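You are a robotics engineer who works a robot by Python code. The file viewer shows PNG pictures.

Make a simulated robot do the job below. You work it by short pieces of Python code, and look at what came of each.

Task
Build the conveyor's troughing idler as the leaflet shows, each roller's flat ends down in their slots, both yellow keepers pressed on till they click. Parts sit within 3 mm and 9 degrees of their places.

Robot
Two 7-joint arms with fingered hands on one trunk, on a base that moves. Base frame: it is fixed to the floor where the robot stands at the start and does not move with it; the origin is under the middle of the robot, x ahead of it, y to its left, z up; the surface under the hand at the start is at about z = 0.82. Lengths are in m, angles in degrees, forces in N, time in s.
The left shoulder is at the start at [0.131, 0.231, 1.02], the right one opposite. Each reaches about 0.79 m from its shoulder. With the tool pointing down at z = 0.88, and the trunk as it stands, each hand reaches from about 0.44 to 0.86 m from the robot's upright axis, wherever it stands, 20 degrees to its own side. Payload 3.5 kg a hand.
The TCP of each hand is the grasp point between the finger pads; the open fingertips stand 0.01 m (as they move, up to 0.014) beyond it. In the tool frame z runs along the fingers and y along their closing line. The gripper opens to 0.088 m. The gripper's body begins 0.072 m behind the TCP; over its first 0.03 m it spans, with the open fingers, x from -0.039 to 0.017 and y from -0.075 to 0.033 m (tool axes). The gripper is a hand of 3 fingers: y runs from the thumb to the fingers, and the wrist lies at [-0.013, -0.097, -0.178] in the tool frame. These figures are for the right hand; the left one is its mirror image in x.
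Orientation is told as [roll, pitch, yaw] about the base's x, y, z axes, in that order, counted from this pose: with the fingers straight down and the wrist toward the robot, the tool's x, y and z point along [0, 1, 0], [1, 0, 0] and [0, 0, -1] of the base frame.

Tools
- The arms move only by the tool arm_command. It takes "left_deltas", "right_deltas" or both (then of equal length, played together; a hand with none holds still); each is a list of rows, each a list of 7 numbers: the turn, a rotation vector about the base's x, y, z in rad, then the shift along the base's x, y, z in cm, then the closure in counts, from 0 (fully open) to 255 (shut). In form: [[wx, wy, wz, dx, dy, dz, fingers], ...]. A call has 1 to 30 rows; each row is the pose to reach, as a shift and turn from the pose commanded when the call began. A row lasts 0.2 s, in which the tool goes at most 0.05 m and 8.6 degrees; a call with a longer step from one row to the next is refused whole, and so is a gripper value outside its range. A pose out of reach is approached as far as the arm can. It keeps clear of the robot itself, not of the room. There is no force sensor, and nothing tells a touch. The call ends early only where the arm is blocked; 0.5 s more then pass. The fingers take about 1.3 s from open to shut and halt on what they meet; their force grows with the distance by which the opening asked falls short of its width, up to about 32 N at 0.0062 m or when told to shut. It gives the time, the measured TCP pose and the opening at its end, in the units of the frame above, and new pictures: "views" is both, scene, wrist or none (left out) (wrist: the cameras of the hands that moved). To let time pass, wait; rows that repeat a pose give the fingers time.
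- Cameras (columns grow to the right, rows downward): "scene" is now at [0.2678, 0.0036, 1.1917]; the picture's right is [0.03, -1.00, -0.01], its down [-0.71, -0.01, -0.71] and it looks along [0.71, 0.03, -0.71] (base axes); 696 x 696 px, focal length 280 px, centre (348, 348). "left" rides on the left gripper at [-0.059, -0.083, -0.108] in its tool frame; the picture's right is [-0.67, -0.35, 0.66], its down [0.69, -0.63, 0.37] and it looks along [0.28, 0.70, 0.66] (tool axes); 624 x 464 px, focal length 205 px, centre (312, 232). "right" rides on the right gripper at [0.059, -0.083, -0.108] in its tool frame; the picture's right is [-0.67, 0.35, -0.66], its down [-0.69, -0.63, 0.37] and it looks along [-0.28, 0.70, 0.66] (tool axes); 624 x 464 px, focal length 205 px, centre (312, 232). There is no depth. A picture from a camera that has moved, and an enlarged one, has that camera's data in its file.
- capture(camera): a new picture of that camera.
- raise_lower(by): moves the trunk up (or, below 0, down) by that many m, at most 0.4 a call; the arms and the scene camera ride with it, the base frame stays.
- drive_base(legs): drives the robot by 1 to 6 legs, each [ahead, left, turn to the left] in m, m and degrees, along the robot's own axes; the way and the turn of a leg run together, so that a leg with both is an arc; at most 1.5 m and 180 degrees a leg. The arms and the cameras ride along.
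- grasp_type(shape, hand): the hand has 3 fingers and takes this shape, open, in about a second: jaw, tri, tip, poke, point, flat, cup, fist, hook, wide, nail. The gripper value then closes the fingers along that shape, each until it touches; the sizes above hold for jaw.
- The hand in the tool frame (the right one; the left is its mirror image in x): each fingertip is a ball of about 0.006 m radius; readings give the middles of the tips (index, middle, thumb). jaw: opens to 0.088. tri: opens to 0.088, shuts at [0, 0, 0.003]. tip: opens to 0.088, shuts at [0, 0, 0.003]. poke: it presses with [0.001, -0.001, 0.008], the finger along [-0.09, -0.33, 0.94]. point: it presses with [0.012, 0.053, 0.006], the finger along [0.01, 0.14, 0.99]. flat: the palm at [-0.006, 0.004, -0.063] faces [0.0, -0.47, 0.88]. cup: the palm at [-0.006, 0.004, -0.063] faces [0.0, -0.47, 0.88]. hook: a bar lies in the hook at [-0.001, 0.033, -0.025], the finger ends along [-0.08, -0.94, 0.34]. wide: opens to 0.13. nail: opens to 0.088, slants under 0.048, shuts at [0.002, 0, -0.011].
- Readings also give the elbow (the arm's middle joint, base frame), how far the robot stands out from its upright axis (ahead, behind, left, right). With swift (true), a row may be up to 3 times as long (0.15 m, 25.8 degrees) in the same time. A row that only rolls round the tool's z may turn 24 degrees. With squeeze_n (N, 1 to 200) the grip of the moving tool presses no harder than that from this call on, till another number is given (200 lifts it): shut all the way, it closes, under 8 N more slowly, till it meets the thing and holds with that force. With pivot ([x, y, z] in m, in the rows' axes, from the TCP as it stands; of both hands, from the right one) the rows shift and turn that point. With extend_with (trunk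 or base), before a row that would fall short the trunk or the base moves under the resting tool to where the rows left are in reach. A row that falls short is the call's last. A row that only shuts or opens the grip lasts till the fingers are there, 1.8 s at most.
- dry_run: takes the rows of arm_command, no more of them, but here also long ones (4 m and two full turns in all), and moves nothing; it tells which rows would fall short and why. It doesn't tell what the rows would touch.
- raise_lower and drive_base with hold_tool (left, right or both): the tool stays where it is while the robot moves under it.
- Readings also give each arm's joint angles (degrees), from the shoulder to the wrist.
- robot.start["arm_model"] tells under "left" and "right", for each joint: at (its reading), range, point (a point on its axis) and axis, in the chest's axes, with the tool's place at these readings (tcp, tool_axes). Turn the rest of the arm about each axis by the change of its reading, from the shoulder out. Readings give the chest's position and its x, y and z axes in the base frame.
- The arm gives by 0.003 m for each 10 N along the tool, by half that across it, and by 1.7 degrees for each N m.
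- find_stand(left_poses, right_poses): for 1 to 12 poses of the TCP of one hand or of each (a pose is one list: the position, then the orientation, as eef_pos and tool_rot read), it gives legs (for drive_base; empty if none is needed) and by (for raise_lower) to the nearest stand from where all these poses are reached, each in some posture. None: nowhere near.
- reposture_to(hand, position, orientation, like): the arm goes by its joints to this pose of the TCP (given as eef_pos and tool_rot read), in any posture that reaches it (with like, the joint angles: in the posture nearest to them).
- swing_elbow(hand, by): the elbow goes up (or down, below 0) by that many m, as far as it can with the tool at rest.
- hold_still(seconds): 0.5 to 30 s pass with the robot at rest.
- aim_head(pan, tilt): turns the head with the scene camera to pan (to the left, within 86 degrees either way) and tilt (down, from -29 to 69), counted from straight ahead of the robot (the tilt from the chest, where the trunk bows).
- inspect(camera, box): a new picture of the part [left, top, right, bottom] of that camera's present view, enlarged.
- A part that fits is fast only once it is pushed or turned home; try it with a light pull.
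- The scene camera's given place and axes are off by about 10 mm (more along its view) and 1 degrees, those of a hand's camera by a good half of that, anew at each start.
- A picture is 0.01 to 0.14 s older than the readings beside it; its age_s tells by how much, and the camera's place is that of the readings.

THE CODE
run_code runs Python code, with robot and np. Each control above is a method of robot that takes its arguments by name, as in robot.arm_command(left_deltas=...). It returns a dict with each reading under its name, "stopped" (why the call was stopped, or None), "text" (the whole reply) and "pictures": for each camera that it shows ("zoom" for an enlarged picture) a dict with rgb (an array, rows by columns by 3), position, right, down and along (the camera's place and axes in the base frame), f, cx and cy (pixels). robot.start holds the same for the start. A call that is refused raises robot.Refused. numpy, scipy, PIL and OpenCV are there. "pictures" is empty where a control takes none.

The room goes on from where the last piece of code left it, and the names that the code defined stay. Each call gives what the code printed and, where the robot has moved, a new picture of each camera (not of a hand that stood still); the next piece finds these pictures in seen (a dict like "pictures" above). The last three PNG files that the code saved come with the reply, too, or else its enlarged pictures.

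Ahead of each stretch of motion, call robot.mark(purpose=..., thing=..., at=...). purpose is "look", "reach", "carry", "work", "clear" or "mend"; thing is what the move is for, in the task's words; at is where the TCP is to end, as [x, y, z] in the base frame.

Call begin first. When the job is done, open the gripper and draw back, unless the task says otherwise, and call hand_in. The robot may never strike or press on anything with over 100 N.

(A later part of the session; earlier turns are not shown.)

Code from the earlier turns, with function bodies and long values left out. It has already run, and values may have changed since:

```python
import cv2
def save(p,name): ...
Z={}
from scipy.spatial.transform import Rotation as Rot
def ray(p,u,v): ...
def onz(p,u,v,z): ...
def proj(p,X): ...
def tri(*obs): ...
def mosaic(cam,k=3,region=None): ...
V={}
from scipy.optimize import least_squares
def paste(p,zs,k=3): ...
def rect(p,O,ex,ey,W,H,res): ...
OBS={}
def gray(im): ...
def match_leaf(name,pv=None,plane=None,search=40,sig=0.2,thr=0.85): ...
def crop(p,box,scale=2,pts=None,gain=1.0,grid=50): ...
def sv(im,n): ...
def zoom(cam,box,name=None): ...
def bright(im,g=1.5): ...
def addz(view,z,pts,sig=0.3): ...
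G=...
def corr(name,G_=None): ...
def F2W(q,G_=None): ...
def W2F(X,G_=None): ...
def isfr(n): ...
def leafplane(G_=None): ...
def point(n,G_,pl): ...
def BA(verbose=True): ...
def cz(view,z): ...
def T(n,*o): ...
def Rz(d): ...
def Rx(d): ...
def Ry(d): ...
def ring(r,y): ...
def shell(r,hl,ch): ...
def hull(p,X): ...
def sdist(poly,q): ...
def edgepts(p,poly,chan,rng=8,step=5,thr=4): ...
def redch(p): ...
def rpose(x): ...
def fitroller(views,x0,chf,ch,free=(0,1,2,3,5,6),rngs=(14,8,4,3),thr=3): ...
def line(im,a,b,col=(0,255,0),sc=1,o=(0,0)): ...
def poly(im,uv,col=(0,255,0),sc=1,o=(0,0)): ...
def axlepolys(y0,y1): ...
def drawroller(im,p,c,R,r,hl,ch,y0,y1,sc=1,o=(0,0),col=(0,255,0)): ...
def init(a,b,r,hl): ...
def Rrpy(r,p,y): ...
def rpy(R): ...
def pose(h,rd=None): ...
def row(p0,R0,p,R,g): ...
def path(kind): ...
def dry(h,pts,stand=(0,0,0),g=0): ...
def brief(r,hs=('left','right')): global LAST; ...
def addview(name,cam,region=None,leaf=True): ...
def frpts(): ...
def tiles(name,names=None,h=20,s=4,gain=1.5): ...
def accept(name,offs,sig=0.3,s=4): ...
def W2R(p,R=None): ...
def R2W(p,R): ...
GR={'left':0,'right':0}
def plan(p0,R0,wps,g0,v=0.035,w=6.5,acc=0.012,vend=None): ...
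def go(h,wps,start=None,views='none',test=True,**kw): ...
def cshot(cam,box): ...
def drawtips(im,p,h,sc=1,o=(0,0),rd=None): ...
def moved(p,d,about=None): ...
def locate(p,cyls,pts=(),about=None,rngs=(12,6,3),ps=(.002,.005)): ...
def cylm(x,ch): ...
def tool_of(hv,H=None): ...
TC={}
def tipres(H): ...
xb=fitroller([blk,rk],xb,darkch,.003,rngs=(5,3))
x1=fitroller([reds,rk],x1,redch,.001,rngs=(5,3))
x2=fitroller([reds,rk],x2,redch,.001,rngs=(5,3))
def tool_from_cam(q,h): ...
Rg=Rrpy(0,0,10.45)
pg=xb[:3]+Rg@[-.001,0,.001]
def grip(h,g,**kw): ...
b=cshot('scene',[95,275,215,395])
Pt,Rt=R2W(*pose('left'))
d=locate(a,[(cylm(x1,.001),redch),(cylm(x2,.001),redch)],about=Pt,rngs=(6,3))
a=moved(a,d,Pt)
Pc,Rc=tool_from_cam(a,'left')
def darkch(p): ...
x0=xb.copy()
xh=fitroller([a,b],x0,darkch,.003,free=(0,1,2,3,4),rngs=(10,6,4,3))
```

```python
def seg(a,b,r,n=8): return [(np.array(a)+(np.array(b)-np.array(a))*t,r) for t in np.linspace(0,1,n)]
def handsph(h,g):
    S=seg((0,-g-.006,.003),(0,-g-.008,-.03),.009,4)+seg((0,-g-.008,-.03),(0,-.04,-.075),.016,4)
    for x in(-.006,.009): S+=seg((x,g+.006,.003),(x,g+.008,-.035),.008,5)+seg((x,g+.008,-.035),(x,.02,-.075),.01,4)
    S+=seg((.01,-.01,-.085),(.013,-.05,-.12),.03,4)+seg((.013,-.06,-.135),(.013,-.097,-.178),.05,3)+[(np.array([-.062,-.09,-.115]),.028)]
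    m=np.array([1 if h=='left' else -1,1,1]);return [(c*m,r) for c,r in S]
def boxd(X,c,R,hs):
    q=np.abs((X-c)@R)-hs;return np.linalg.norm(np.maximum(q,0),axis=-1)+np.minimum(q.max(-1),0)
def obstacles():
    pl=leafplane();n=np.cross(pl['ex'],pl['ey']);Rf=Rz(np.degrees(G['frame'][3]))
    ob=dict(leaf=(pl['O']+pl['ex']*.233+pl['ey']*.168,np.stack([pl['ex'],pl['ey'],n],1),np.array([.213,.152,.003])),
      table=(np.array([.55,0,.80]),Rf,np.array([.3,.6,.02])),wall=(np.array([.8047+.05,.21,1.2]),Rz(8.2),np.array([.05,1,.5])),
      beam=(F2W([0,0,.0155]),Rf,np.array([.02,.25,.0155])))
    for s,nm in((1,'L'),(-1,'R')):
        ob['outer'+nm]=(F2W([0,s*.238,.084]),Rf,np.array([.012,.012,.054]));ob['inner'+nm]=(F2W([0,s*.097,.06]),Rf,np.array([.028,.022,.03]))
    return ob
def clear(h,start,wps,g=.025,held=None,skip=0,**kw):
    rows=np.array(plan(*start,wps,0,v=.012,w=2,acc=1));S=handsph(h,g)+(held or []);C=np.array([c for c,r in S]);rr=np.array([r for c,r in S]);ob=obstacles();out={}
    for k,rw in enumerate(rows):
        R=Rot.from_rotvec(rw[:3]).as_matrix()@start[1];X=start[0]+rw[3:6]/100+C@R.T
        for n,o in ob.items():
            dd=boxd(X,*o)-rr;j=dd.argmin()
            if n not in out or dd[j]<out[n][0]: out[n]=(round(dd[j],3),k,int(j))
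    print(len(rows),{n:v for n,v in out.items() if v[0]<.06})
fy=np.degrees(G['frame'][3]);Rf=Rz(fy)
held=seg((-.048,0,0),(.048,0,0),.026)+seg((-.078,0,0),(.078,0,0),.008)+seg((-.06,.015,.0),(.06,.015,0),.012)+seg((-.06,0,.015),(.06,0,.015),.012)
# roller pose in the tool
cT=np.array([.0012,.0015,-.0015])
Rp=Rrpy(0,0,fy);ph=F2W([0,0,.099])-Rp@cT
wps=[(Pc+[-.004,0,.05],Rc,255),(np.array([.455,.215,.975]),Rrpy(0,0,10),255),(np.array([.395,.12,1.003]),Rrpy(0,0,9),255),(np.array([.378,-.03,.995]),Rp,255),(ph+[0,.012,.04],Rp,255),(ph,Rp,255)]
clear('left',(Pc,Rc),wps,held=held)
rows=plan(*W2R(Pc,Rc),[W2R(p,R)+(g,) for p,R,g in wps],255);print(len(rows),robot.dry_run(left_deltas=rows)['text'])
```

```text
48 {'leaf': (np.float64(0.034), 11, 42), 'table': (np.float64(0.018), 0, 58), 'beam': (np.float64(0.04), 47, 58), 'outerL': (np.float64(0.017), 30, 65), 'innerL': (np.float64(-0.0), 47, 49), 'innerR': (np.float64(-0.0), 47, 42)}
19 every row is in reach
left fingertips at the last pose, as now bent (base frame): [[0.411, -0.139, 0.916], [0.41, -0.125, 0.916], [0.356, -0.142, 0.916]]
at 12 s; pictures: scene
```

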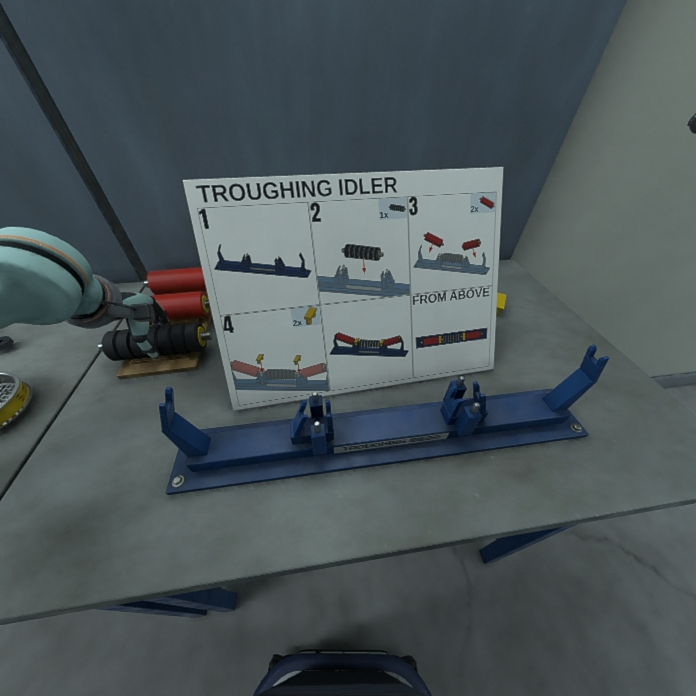

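```python
ph=F2W([0,0,.101])-Rp@cT
wps=[(Pc+[-.004,0,.05],Rc,255),(np.array([.452,.215,.98]),Rrpy(0,0,10),255),(np.array([.397,.12,1.01]),Rrpy(0,0,9),255),(np.array([.380,-.03,1.0]),Rp,255),(ph+[0,.004,.035],Rp,255),(ph,Rp,255)]
clear('left',(Pc,Rc),wps,held=held)
robot.mark(purpose='carry',thing='black centre roller',at=list(F2W([0,0,.076])))
r=go('left',wps,start=(Pc,Rc),acc=0.008,vend=0.005);print(ph,r['left_fingertips'])
```

```text
49 {'leaf': (np.float64(0.036), 11, 42), 'table': (np.float64(0.018), 0, 58), 'beam': (np.float64(0.042), 48, 58), 'outerL': (np.float64(0.024), 30, 65), 'innerL': (np.float64(0.002), 48, 49), 'innerR': (np.float64(0.001), 48, 34)}
rows 21
t 16.8 stopped None base [-0.071, -0.0766, -0.5] chest [0.0007, -0.0795, 1.0058]
left [0.3805, -0.139, 0.9227] [0.1, -0.4, 8.2] gap 0.0002 q [129.4, 31.7, -77.7, 112.6, 119.4, -122.6, 158.3] elbow [0.3409, 0.1401, 1.1301]
[ 0.3805 -0.1366  0.9195] [[-0.0051, -0.0054, 0.0013], [0.0092, 0.0037, 0.0033], [0.0027, 0.0046, 0.001]]
at 17 s; pictures: scene, left
```

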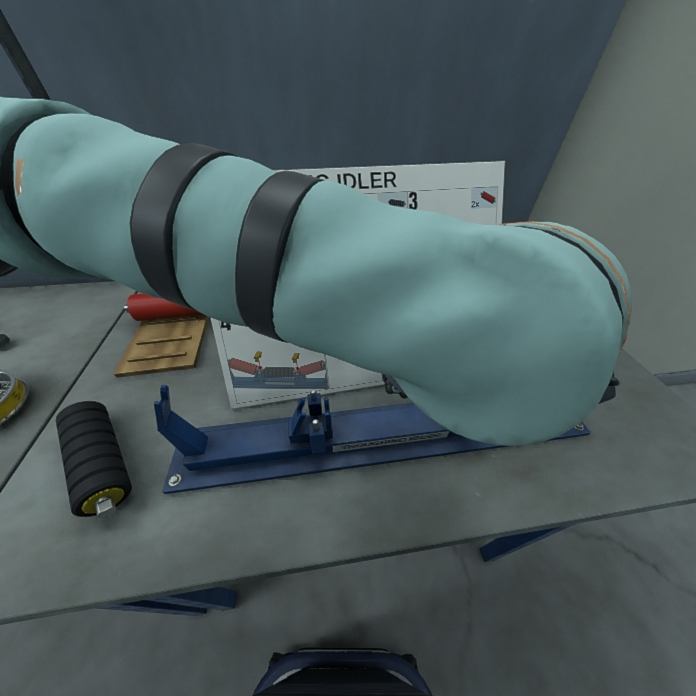

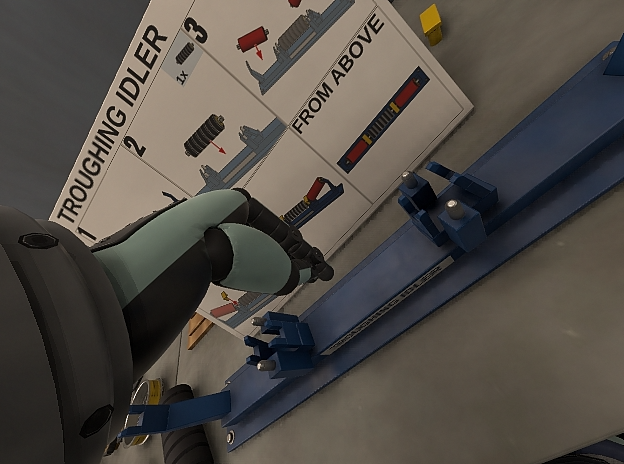

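```python
b=cshot('scene',[35,395,165,525]);Z['drop_s']=b
a=cshot('left',[110,360,250,464]);Z['drop_l']=a
rr=cshot('right',[0,0,312,232])
sv(crop(b,[0,0,700,700],1.3,gain=1.7),'a.png');sv(crop(a,[0,0,700,700],1.3,gain=1.7),'b.png');sv(bright(rr['rgb']),'c.png')
print(onz(b,252,595,.845),onz(b,235,60,.86))
```

```text
[0.2839 0.199  0.845 ] [0.3971 0.2692 0.86  ]
at 17 s; pictures: a.png, b.png, c.png
```

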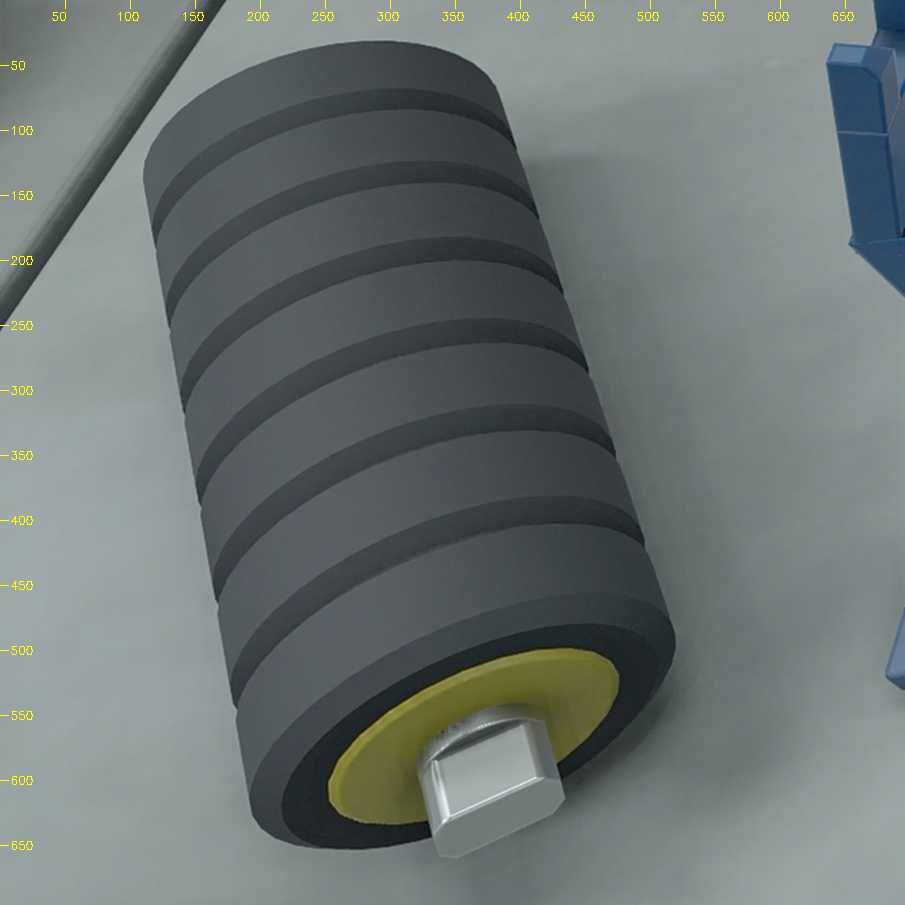

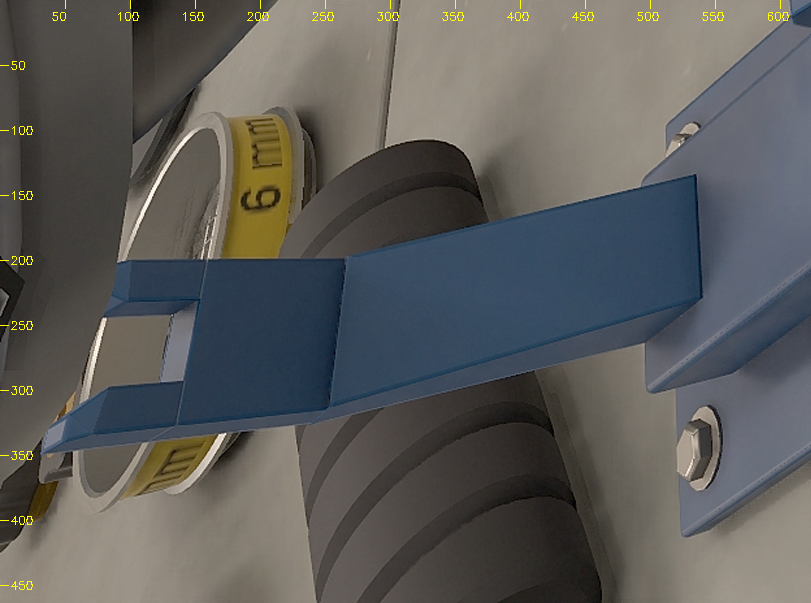

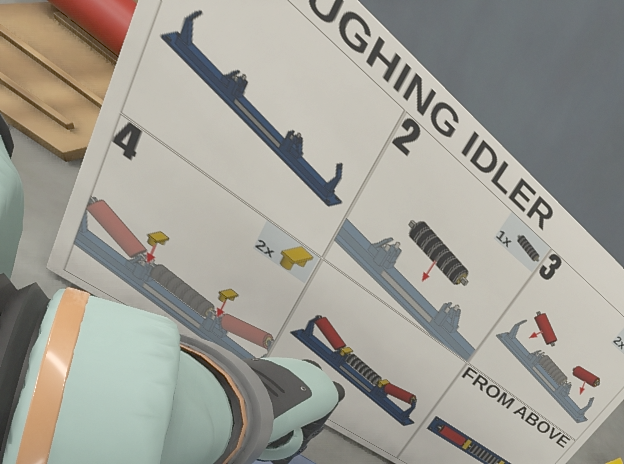

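```python
sv(crop(V['s1'],[900,0,1500,520],1.5,gain=1.6),'a.png')
c=cshot('left',[200,170,380,330]);sv(crop(c,[0,0,700,700],1.4,gain=1.8,grid=0),'b.png')
import inspect as _i
print([m for m in dir(robot) if not m.startswith('_')])
```

```text
['Refused', 'start']
at 17 s; pictures: a.png, b.png
```

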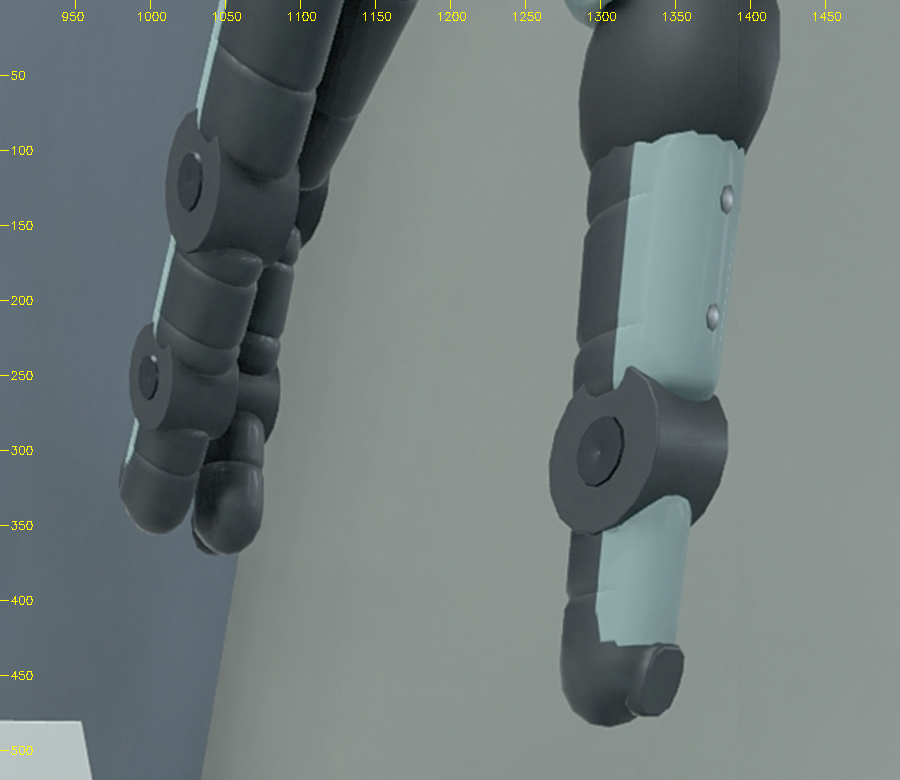

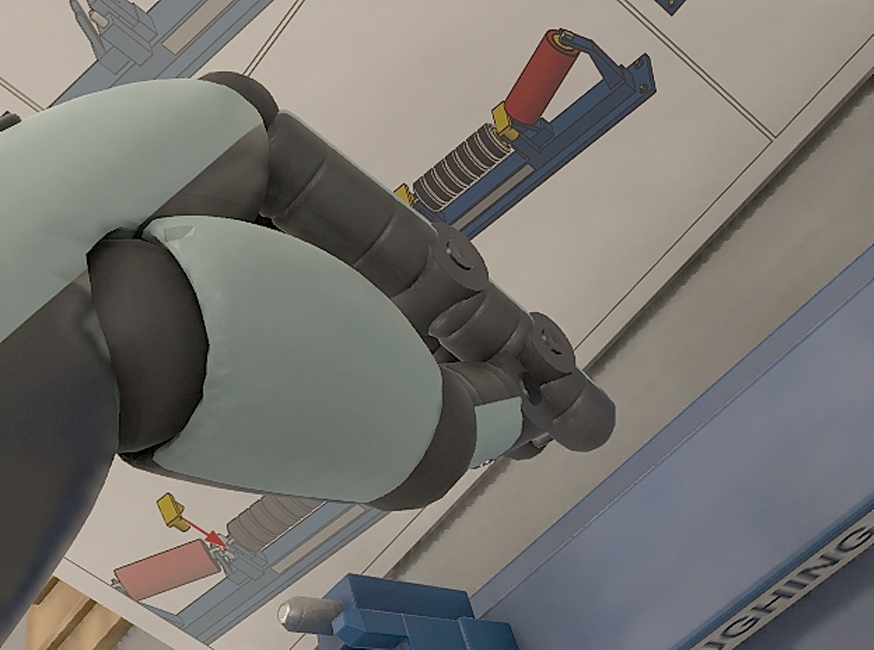

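```python
def handcam(h,P_,R):
    t,Rtc=TC[h];m=G['mount'][h];Rc_=R@Rtc;pos=P_+R@t+Rc_@m[:3];Rc_=Rc_@Rot.from_rotvec(m[3:]).as_matrix()
    return dict(position=pos,right=Rc_[:,0],down=Rc_[:,1],along=Rc_[:,2],f=205.,cx=312.,cy=232.)
hc=handcam('left',Pc,Rc);s2=corr('s2')
fa=lambda x,y:(335+(x/1.5-312)/1.933,260+(y/1.5-232)/1.933);fb=lambda x,y:(3*(95+x/1.5/5.8),3*(275+y/1.5/5.8))
for n,ua,ub in(('PIP',(321,206),(618,338)),('DIP',(378,250),(648,420)),('IP',(456,469),(511,641)),('thumb MCP',(335,490),(385,545)),('thumb nail',(492,503),(520,723)),('screw1',(409,528),(423,640)),('screw2',(384,525),(398,609))):
    X,e=tri((hc,*fa(*ua)),(s2,*fb(*ub)));print(n,np.round(Rc.T@(X-Pc)*1e3,1),e)
b=Z['drop_s'];a=Z['drop_l']
def greych(p): return -np.clip(cv2.GaussianBlur(p['rgb'].astype(np.float32),(0,0),0.8).mean(-1),0,90)
xd=fitroller([b],[.357,.24,.8455,120,0,.025,.07],greych,.003,free=(0,1,3),rngs=(40,20,10,4,3),thr=4)
xd=fitroller([b],xd,greych,.003,free=(0,1,2,3),rngs=(4,3),thr=4)
c,R=rpose(xd)
def onplane(p,u,v,c,n):
    o,d=ray(p,u,v);return o+d*((c-o)@n)/(d@n)
tip=c+R@[0,.085,0]
for uv in[(431,824),(440,812),(545,776),(560,781),(565,798),(558,812),(459,857),(441,855),(433,840)]:
    print(np.round(R.T@(onplane(b,uv[0]/1.3,uv[1]/1.3,tip,R[:,1])-tip)*1e3,1))
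im=crop(b,[0,0,700,700],1.3,gain=1.7,grid=0);drawroller(im,b,c,R@Ry(90),.025,.07,.003,.074,.085,1.3);sv(im,'a.png')
im=crop(a,[0,0,700,700],1.3,gain=1.7,grid=0);drawroller(im,a,c,R@Ry(90),.025,.07,.003,.074,.085,1.3);sv(im,'b.png')
```

```text
PIP [-10.4  45.8 -24.8] [array([0.5, 0.3]), array([-0.4, -0.8])]
DIP [-12.3  35.6  -9.9] [array([-0.4, -1.2]), array([-0.7,  1.6])]
IP [ -8.5 -32.9 -16.1] [array([ 0.6, -0.7]), array([-1.1,  0.1])]
thumb MCP [ -3.5 -38.6 -45.3] [array([ 0.2, -0.1]), array([-0.2, -0.1])]
thumb nail [ -2.2 -33.8   3. ] [array([ 0.2, -0.3]), array([-0.5,  0.1])]
screw1 [ -0.6 -40.9 -25.6] [array([ 1. , -0.7]), array([-1.4, -0.2])]
screw2 [ -1.3 -41.8 -33.7] [array([ 0.1, -0.1]), array([-0.1, -0. ])]
[  0.3622   0.2439   0.8455 131.6762   0.       0.025    0.07  ] n [167] med 0.3
[  0.3626   0.2446   0.8448 131.6819   0.       0.025    0.07  ] n [164] med 0.27
[ 20.9   0.  -31.2]
[ 18.9   0.  -29.7]
[  7.7   0.  -37.2]
[  7.3   0.  -40.9]
[  9.2  -0.  -46. ]
[ 11.4   0.  -48.4]
[ 23.5   0.  -43.6]
[ 24.3   0.  -40.3]
[ 22.9  -0.  -35.4]
at 17 s; pictures: a.png, b.png
```

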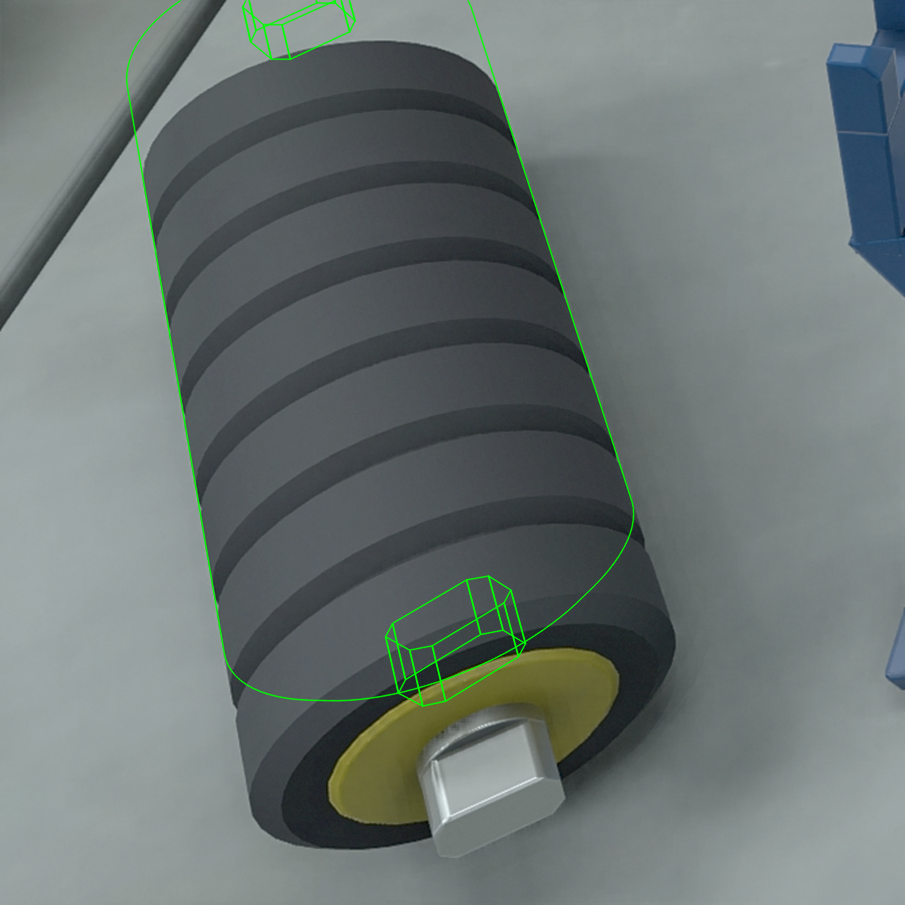

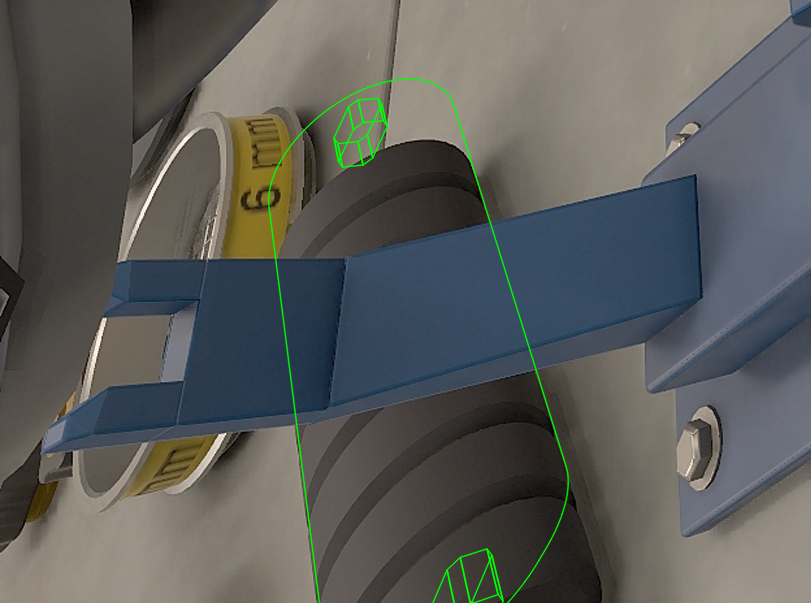

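```python
x0=xd.copy();x0[:3]+=R[:,1]*.027
xd=fitroller([b],x0,greych,.003,free=(0,1,3),rngs=(30,15,6,3),thr=4)
xd=fitroller([b],xd,greych,.003,free=(0,1,2,3),rngs=(4,3),thr=4)
c,R=rpose(xd);tip=c+R@[0,.085,0]
b6=cshot('scene',[90,490,120,520]);
Q=np.array([R.T@(onplane(b,uv[0]/1.3,uv[1]/1.3,tip,R[:,1])-tip)*1e3 for uv in[(431,824),(440,812),(545,776),(560,781),(565,798),(558,812),(459,857),(441,855),(433,840)]]);print(Q.round(1))
def facerect(p,tip,R,half=.012,n=480):
    return rect(p,tip+R[:,0]*half+R[:,2]*half,-R[:,0],-R[:,2],n,n,2*half/n)[0]
im=np.ascontiguousarray(bright(facerect(b6,tip,R),1.2));sv(im,'b.png')
im=crop(b,[0,0,700,700],1.3,gain=1.7,grid=0);drawroller(im,b,c,R@Ry(56),.025,.07,.003,.074,.085,1.3);sv(im,'a.png')
print(c,R)
```

```text
[  0.3417   0.226    0.8448 131.6728   0.       0.025    0.07  ] n [307] med 0.27
[  0.3416   0.2256   0.8454 131.6799   0.       0.025    0.07  ] n [306] med 0.25
[[ 4.5  0.   8.2]
 [ 2.7 -0.   9.5]
 [-7.3 -0.   2.9]
 [-7.6  0.  -0.4]
 [-5.9 -0.  -5. ]
 [-3.9  0.  -7.1]
 [ 6.8 -0.  -2.9]
 [ 7.5  0.   0.1]
 [ 6.2  0.   4.5]]
[0.3416 0.2256 0.8454] [[-0.665  -0.7469  0.    ]
 [ 0.7469 -0.665   0.    ]
 [ 0.      0.      1.    ]]
at 17 s; pictures: b.png, a.png
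```

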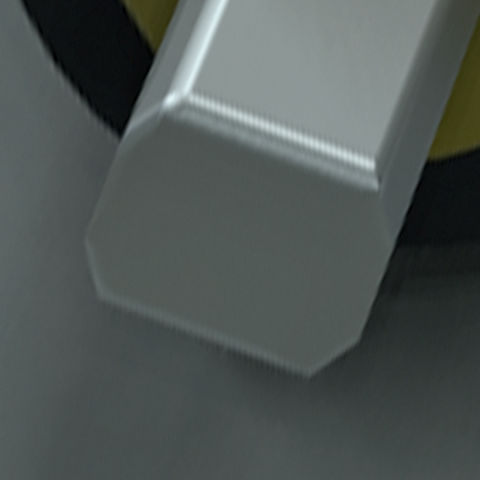

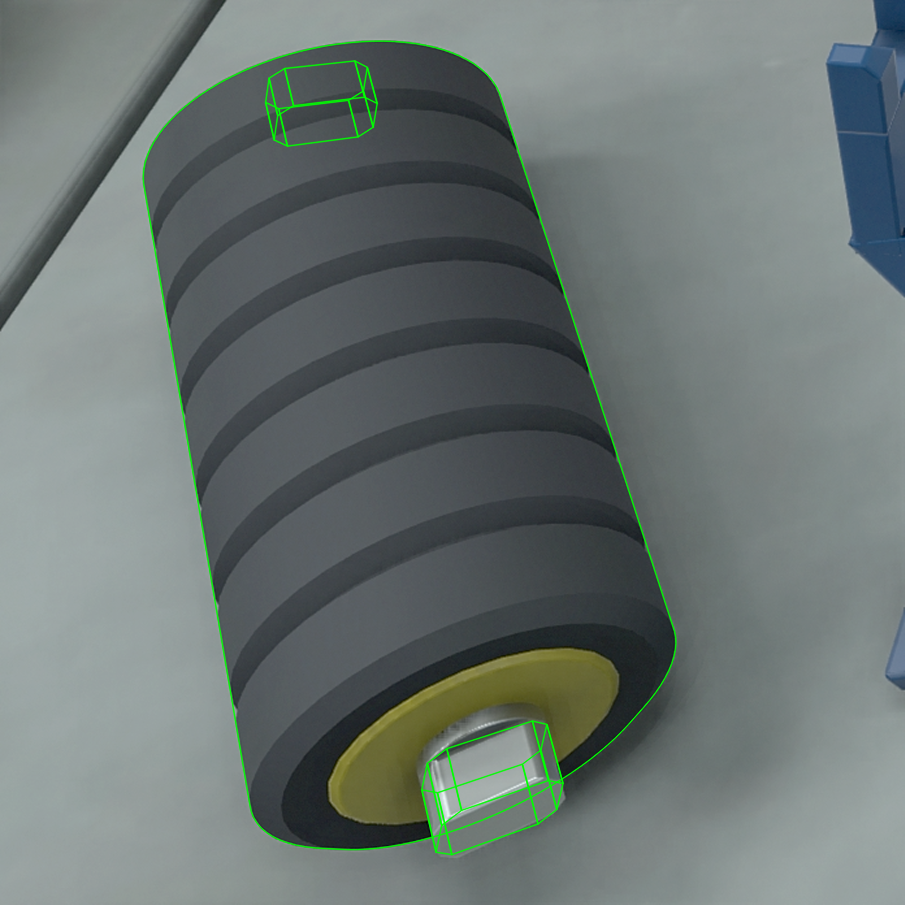

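```python
cd=xd[:3].copy();yd=xd[3]-180
def at_roller(c,R,ct): return c-R@np.array(ct),R
ctS=[.0015,.001,.004]
Pn,Rn=R2W(*pose('left'))
pA,RA=at_roller(cd,Rrpy(0,-27,yd),ctS)
pre=pA-RA[:,2]*.045
wps=[(Pn+[0,.015,.05],Rn,160),(np.array([.375,.02,1.005]),Rrpy(0,-5,-8),80),(np.array([.35,.16,1.0]),Rrpy(0,-16,-32),70),(pre+[0,-.005,.035],Rrpy(0,-25,yd+2),70),(pre,RA,70)]
clear('left',(Pn,Rn),wps+[(pA,RA,70)],g=.032)
seq=[(p,R) for p,R,g in wps]+[(pA,RA)]+[at_roller(cd,Rrpy(0,t,yd),ctS) for t in(-10,10,29)]+[at_roller(cd,Rrpy(0,-2,yd),[.0015,.001,-.008])]
seq+=[(cd+[0,0,.06],Rrpy(0,0,yd)),(np.array([.36,.2,1.0]),Rrpy(0,4,-20)),(np.array([.385,.08,1.01]),Rrpy(0,8,0)),(np.array([.38,-.03,1.0]),Rrpy(0,11,fy)),(F2W([0,0,.1]),Rrpy(0,11,fy)),(F2W([0,0,.068]),Rrpy(0,11,fy))]
p0,R0_=W2R(Pn,Rn)
print(robot.dry_run(left_deltas=[row(p0,R0_,*W2R(p,R),70) for p,R in seq])['text'])
clear('left',(pA,RA),[at_roller(cd,Rrpy(0,t,yd),ctS)+(0,) for t in(-10,10,29)],g=.03)
```

```text
47 {'table': (np.float64(-0.0), 46, 0), 'outerL': (np.float64(0.027), 23, 0)}
every row is in reach
left fingertips at the last pose, as now bent (base frame): [[0.379, -0.141, 0.886], [0.386, -0.126, 0.882], [0.387, -0.133, 0.886]]
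28 {'table': (np.float64(0.001), 27, 8), 'beam': (np.float64(0.058), 27, 13), 'outerL': (np.float64(0.057), 27, 16)}
at 17 s; pictures: scene
```

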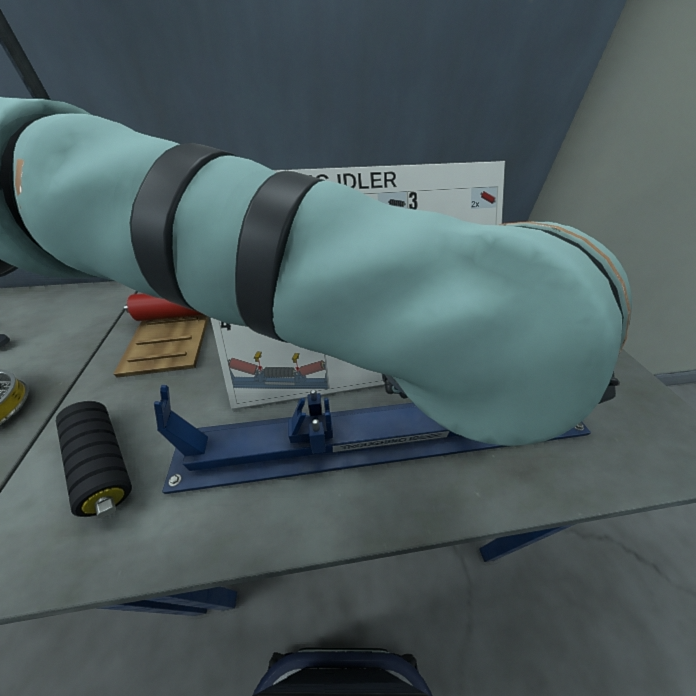

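```python
addview('l2','left',(208,0,624,464));sd=BA(False)
print(G['dv']['l2'][:3]*1e3,np.degrees(G['dv']['l2'][3:]));Pn,Rn=tool_of('l2');print(Pn,rpy(Rn),'asked',ph)
sv(tiles('l2',h=30,s=3),'a.png')
robot.mark(purpose='mend',thing='fallen black roller',at=list(pA))
r=go('left',wps,start=(Pn,Rn),acc=0.01,vend=0.006);print(pre,rpy(RA))
```

```text
l2 50 48
[-0.0009  0.3705  0.3667] [-0.0079 -0.0374  0.0277]
[ 0.381  -0.138   0.9223] [ 0.1074 -0.3679  8.3366] asked [ 0.3805 -0.1366  0.9195]
rows 18
t 21.8 stopped None base [-0.071, -0.0766, -0.5] chest [-0.0029, -0.0786, 1.0091]
left [0.3274, 0.2434, 0.8868] [-0.1, -26.9, -48.7] gap 0.0628 q [12.7, 40.7, 48.4, 133.6, 132.9, -107.3, 11.2] elbow [0.0458, 0.3702, 0.7807]
[0.325  0.2418 0.8886] [  0.     -27.     -48.3201]
at 22 s; pictures: scene, left, a.png
```

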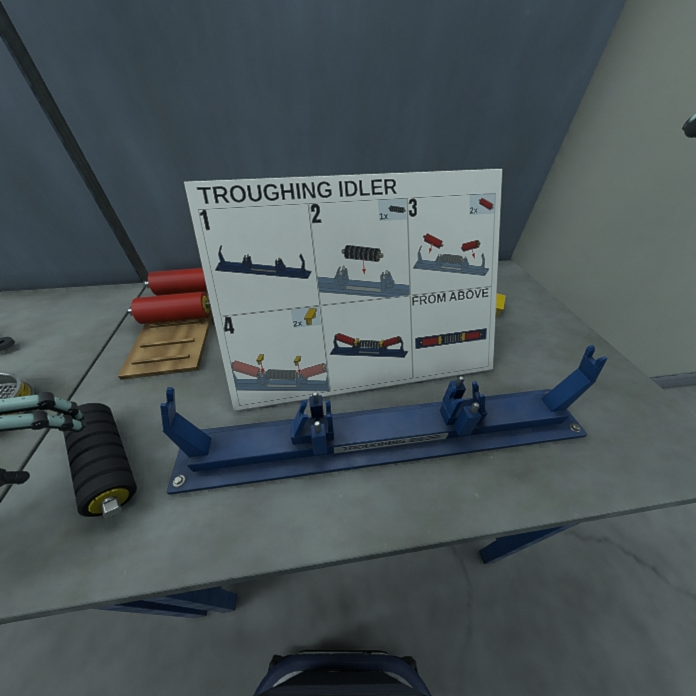

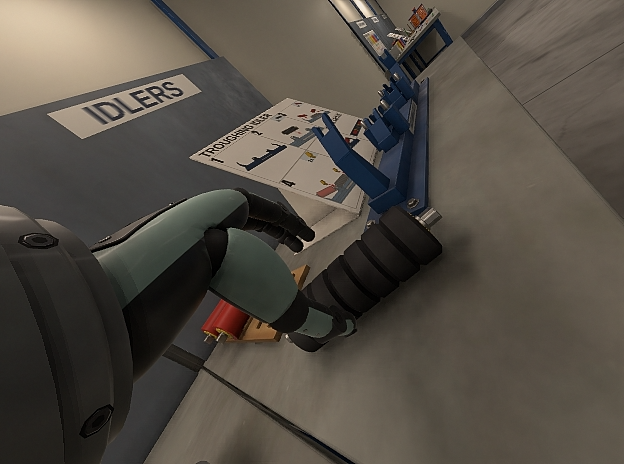

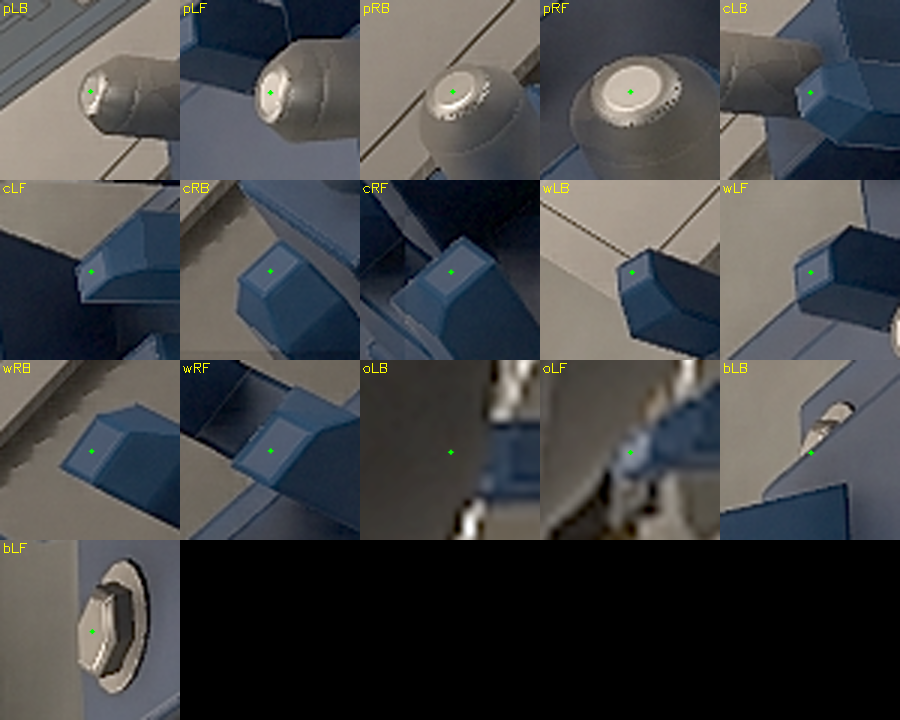

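```python
addview('l3','left',(208,80,480,380));sd=BA(False)
print(G['dv']['l3'][:3]*1e3,np.degrees(G['dv']['l3'][3:]));Pn,Rn=tool_of('l3');print(Pn,rpy(Rn),'asked',pre)
sv(tiles('l3',h=20,s=4),'a.png')
a=cz('l3',dict(zoom('left',[270,180,470,370]),cam='left'));b=cshot('scene',[10,385,160,535])
xd2=fitroller([a,b],xd,greych,.003,free=(0,1,2,3),rngs=(8,4,3),thr=4)
c,R=rpose(xd2)
for p,fn in((a,'b.png'),(b,'c.png')):
    im=crop(p,[0,0,700,700],1.3,gain=1.8,grid=0);drawroller(im,p,c,R@Ry(69),.025,.07,.003,.074,.085,1.3);drawtips(im,p,'left',1.3);sv(im,fn)
```

```text
l3 59 58
[ 0.2814 -0.0838  0.2865] [-0.     -0.0357 -0.0129]
[0.3273 0.2446 0.8868] [ -0.2289 -26.8645 -48.6026] asked [0.325  0.2418 0.8886]
[  0.3413   0.2254   0.8455 131.677    0.       0.025    0.07  ] n [148, 237] med 0.25
at 22 s; pictures: a.png, b.png, c.png
```

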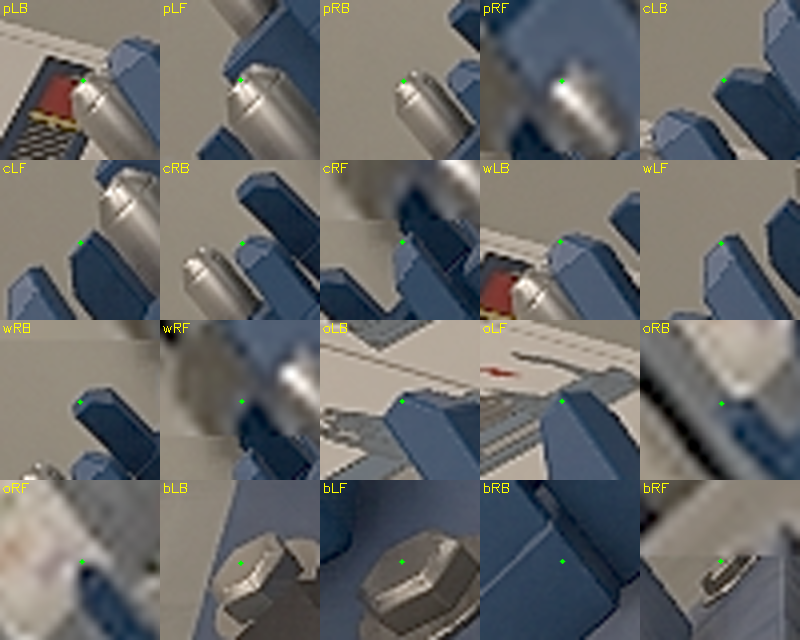

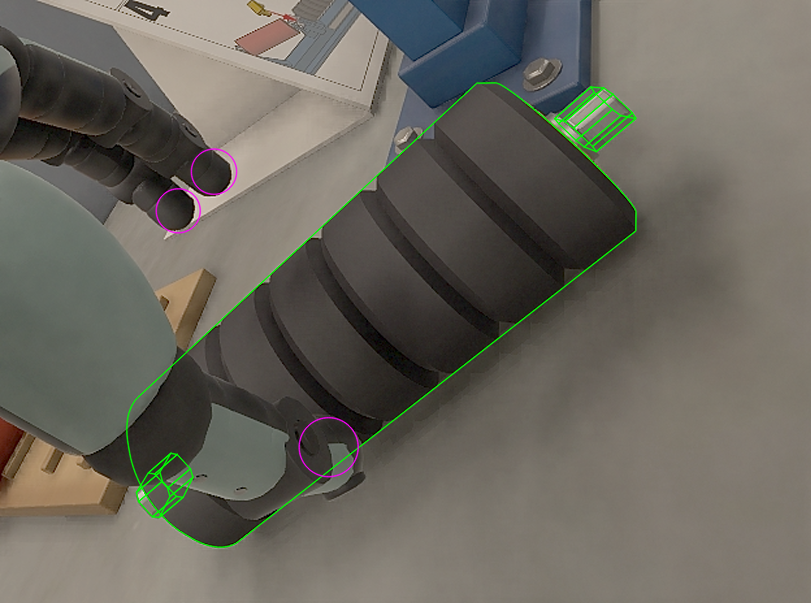

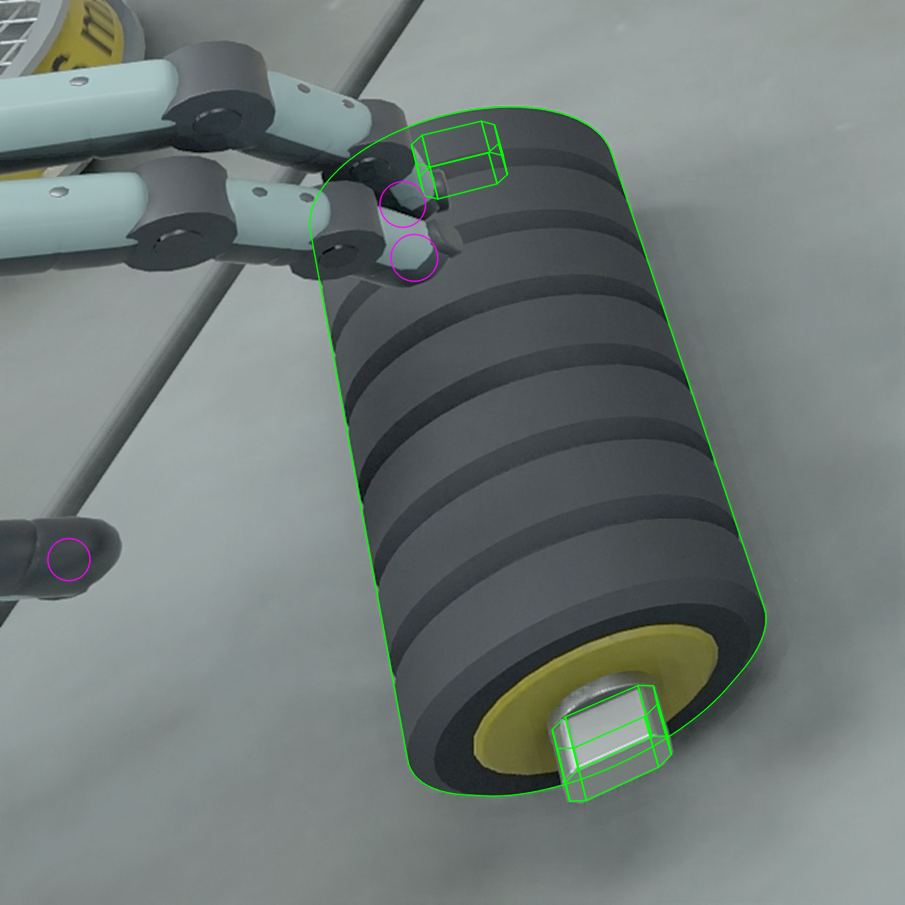

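```python
cd=xd2[:3].copy();ctS=[.0015,0.0,.0042]
pA,RA=at_roller(cd,Rrpy(0,-25,yd),ctS)
robot.mark(purpose='mend',thing='fallen black roller: turn its flats upright',at=list(pA))
r=go('left',[(pA,RA,70)],start=(Pn,Rn),v=.02,acc=.006);print(pA)
r=grip('left',255,squeeze_n=12)
```

```text
rows 5
t 23.4 stopped None base [-0.071, -0.0766, -0.5] chest [-0.0026, -0.0786, 1.0085]
left [0.3381, 0.2229, 0.8496] [-0.1, -25.4, -48.4] gap 0.0628 q [13.2, 34.2, 42.3, 135.2, 124.8, -108.3, 9.0] elbow [0.0455, 0.3423, 0.7552]
[0.339  0.2258 0.8493]
t 24.9 stopped None base [-0.071, -0.0766, -0.5] chest [-0.0026, -0.0785, 1.0085]
left [0.338, 0.2232, 0.8496] [0.0, -25.3, -48.4] gap 0.0449 q [13.2, 34.2, 42.3, 135.2, 124.9, -108.3, 9.0] elbow [0.0432, 0.3425, 0.7542]
[[-0.0053, 0.0283, 0.0035], [0.0089, 0.0279, 0.0031], [-0.0002, -0.03, 0.0034]]
at 25 s; pictures: scene, left
```

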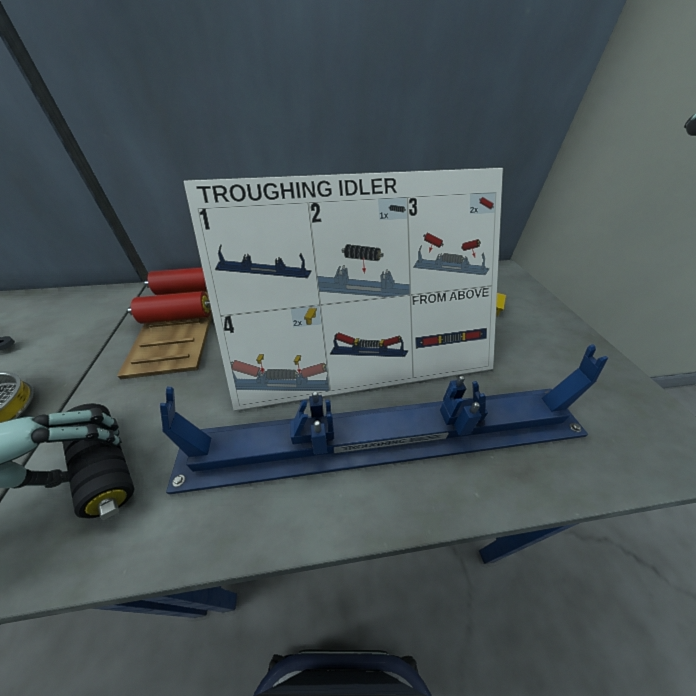

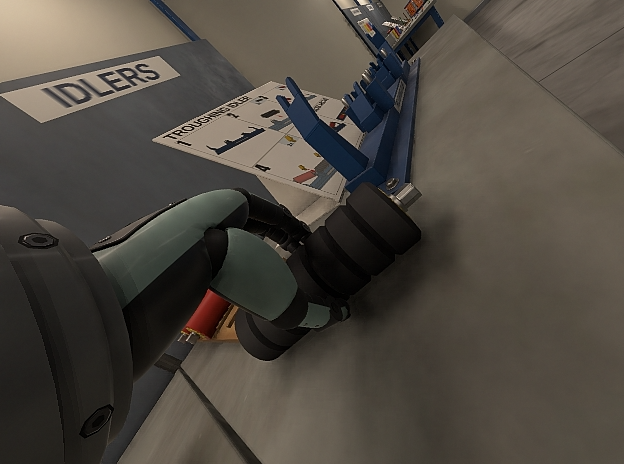

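```python
def fix(name,h,region=(208,0,624,464),verbose=True):
    "locate a hand from the leaflet in its camera"
    addview(name,h,region);G['dv'][name]=np.zeros(6);pl=leafplane()
    ns=[n for n in OBS if name in OBS[n] and (n in G['lp'] or isfr(n))]
    X=np.array([point(n,G,pl) for n in ns]).reshape(-1,3);ob=np.array([OBS[n][name] for n in ns]).reshape(-1,3)
    def f(d):
        G['dv'][name]=d;e=((proj(corr(name),X)-ob[:,:2])/ob[:,2:]).ravel()
        return np.r_[e/np.sqrt(np.sqrt(1+(e/2)**2)),d/([.0007]*3+[.002]*3)]
    s=least_squares(f,np.zeros(6),x_scale=1e-3);G['dv'][name]=s.x
    if h=='scene': print('scene dv',s.x[:3]*1e3,np.degrees(s.x[3:]));return
    P_,R=tool_of(name)
    if verbose: print('fix',name,len(ns),'rms',np.sqrt((s.fun[:-6]**2).mean()).round(2) if ns else 0,'dv',np.round(s.x[:3]*1e3,1),P_,np.round(rpy(R),2))
    return P_,R
Pn,Rn=fix('l4','left',(208,60,450,380))
a=cz('l4',dict(zoom('left',[230,170,440,370]),cam='left'));b=cshot('scene',[10,385,160,535])
xd3=fitroller([a,b],xd2,greych,.003,free=(0,1,2,3),rngs=(10,6,3),thr=4)
c,R=rpose(xd3);print('in tool',Rn.T@(c-Pn))
sv(crop(b,[0,0,700,700],1.3,gain=1.8,grid=0),'a.png')
b6=cshot('scene',[92,492,122,522]);sv(np.ascontiguousarray(bright(facerect(b6,c+R@[0,.085,0],R),1.2)),'b.png')
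```

```text
l4 49 48
fix l4 48 rms 0.17 dv [-0.4  0.7  0.2] [0.3371 0.2254 0.848 ] [ -0.1  -25.3  -48.31]
[  0.3397   0.2271   0.8453 131.6484   0.       0.025    0.07  ] n [151, 209] med 0.26
in tool [ 0.0032 -0.0007  0.0027]
at 25 s; pictures: a.png, b.png
```

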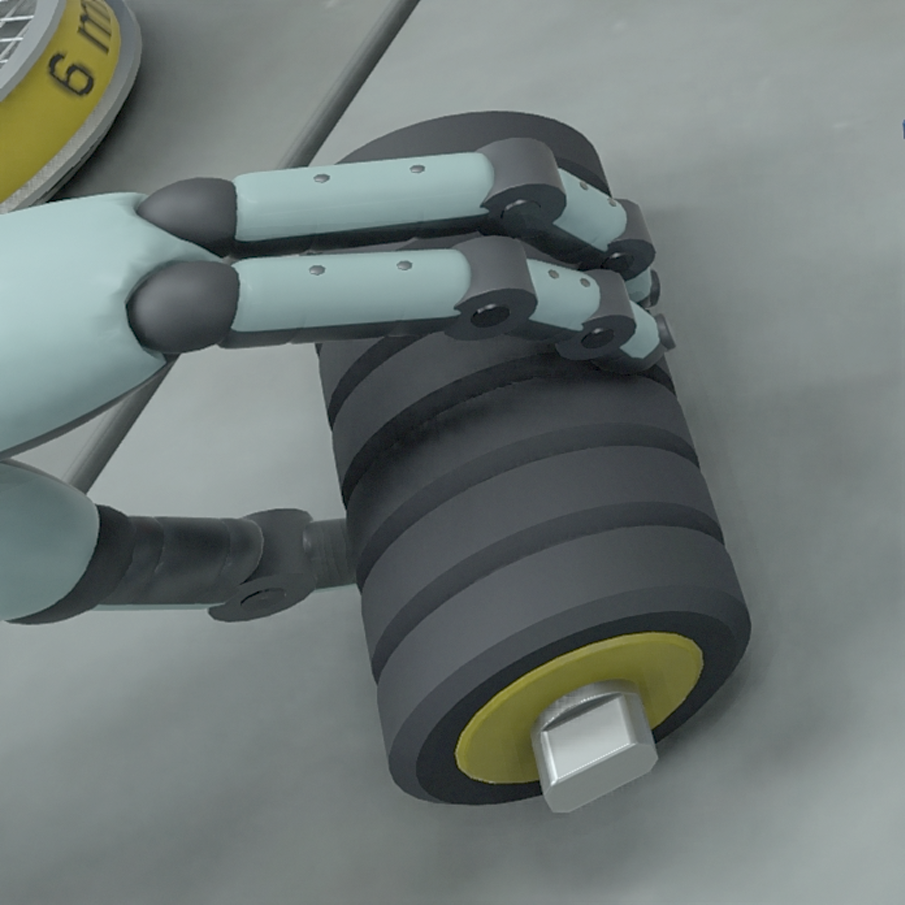

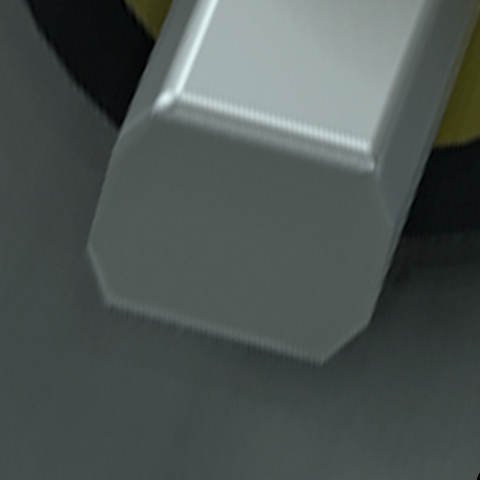

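```python
cd=xd3[:3].copy();ct=Rn.T@(cd-Pn)
w=[at_roller(cd+[0,0,dz],Rrpy(0,t,yd),ct)+(255,) for t,dz in((-15,.0015),(-4,.002),(7,.002),(18,.0015),(28,.0008))]
r=go('left',w,start=(Pn,Rn),w=5.5,acc=.012);print(w[-1][0],r['left_fingertips'])
Pn,Rn=fix('l5','left')
a=cz('l5',dict(zoom('left',[230,170,440,370]),cam='left'));b=cshot('scene',[10,385,160,535])
xd4=fitroller([a,b],xd3,greych,.003,free=(0,1,2,3,4),rngs=(14,8,4,3),thr=4)
c,R=rpose(xd4);print('in tool',Rn.T@(c-Pn))
im=crop(b,[0,0,700,700],1.0,gain=1.8,grid=0);drawroller(im,b,c,R@Ry(22),.025,.07,.003,.074,.085,1.0);sv(im,'a.png')
im=crop(a,[0,0,700,700],1.0,gain=1.8,grid=0);drawroller(im,a,c,R@Ry(22),.025,.07,.003,.074,.085,1.0);sv(im,'b.png')
```

```text
rows 12
t 27.8 stopped None base [-0.071, -0.0766, -0.5] chest [0.0002, -0.0781, 1.0081]
left [0.3385, 0.2217, 0.8498] [0.1, 28.2, -48.5] gap 0.0428 q [47.0, 82.9, -10.8, 128.5, 134.5, -119.2, 46.9] elbow [0.163, 0.4408, 0.9778]
[0.3386 0.2236 0.8481] [[-0.0053, 0.0278, 0.0045], [0.0089, 0.0279, 0.0031], [0.0003, -0.029, 0.0031]]
l5 few 2
fix l5 0 rms 0 dv [0. 0. 0.] [0.3376 0.2235 0.8505] [  0.19  28.25 -48.39]
[  0.3381   0.2275   0.8464 131.3716   0.1101   0.025    0.07  ] n [183, 157] med 0.48
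in tool [ 0.0031 -0.0005  0.0049]
at 28 s; pictures: scene, left, a.png, b.png
```

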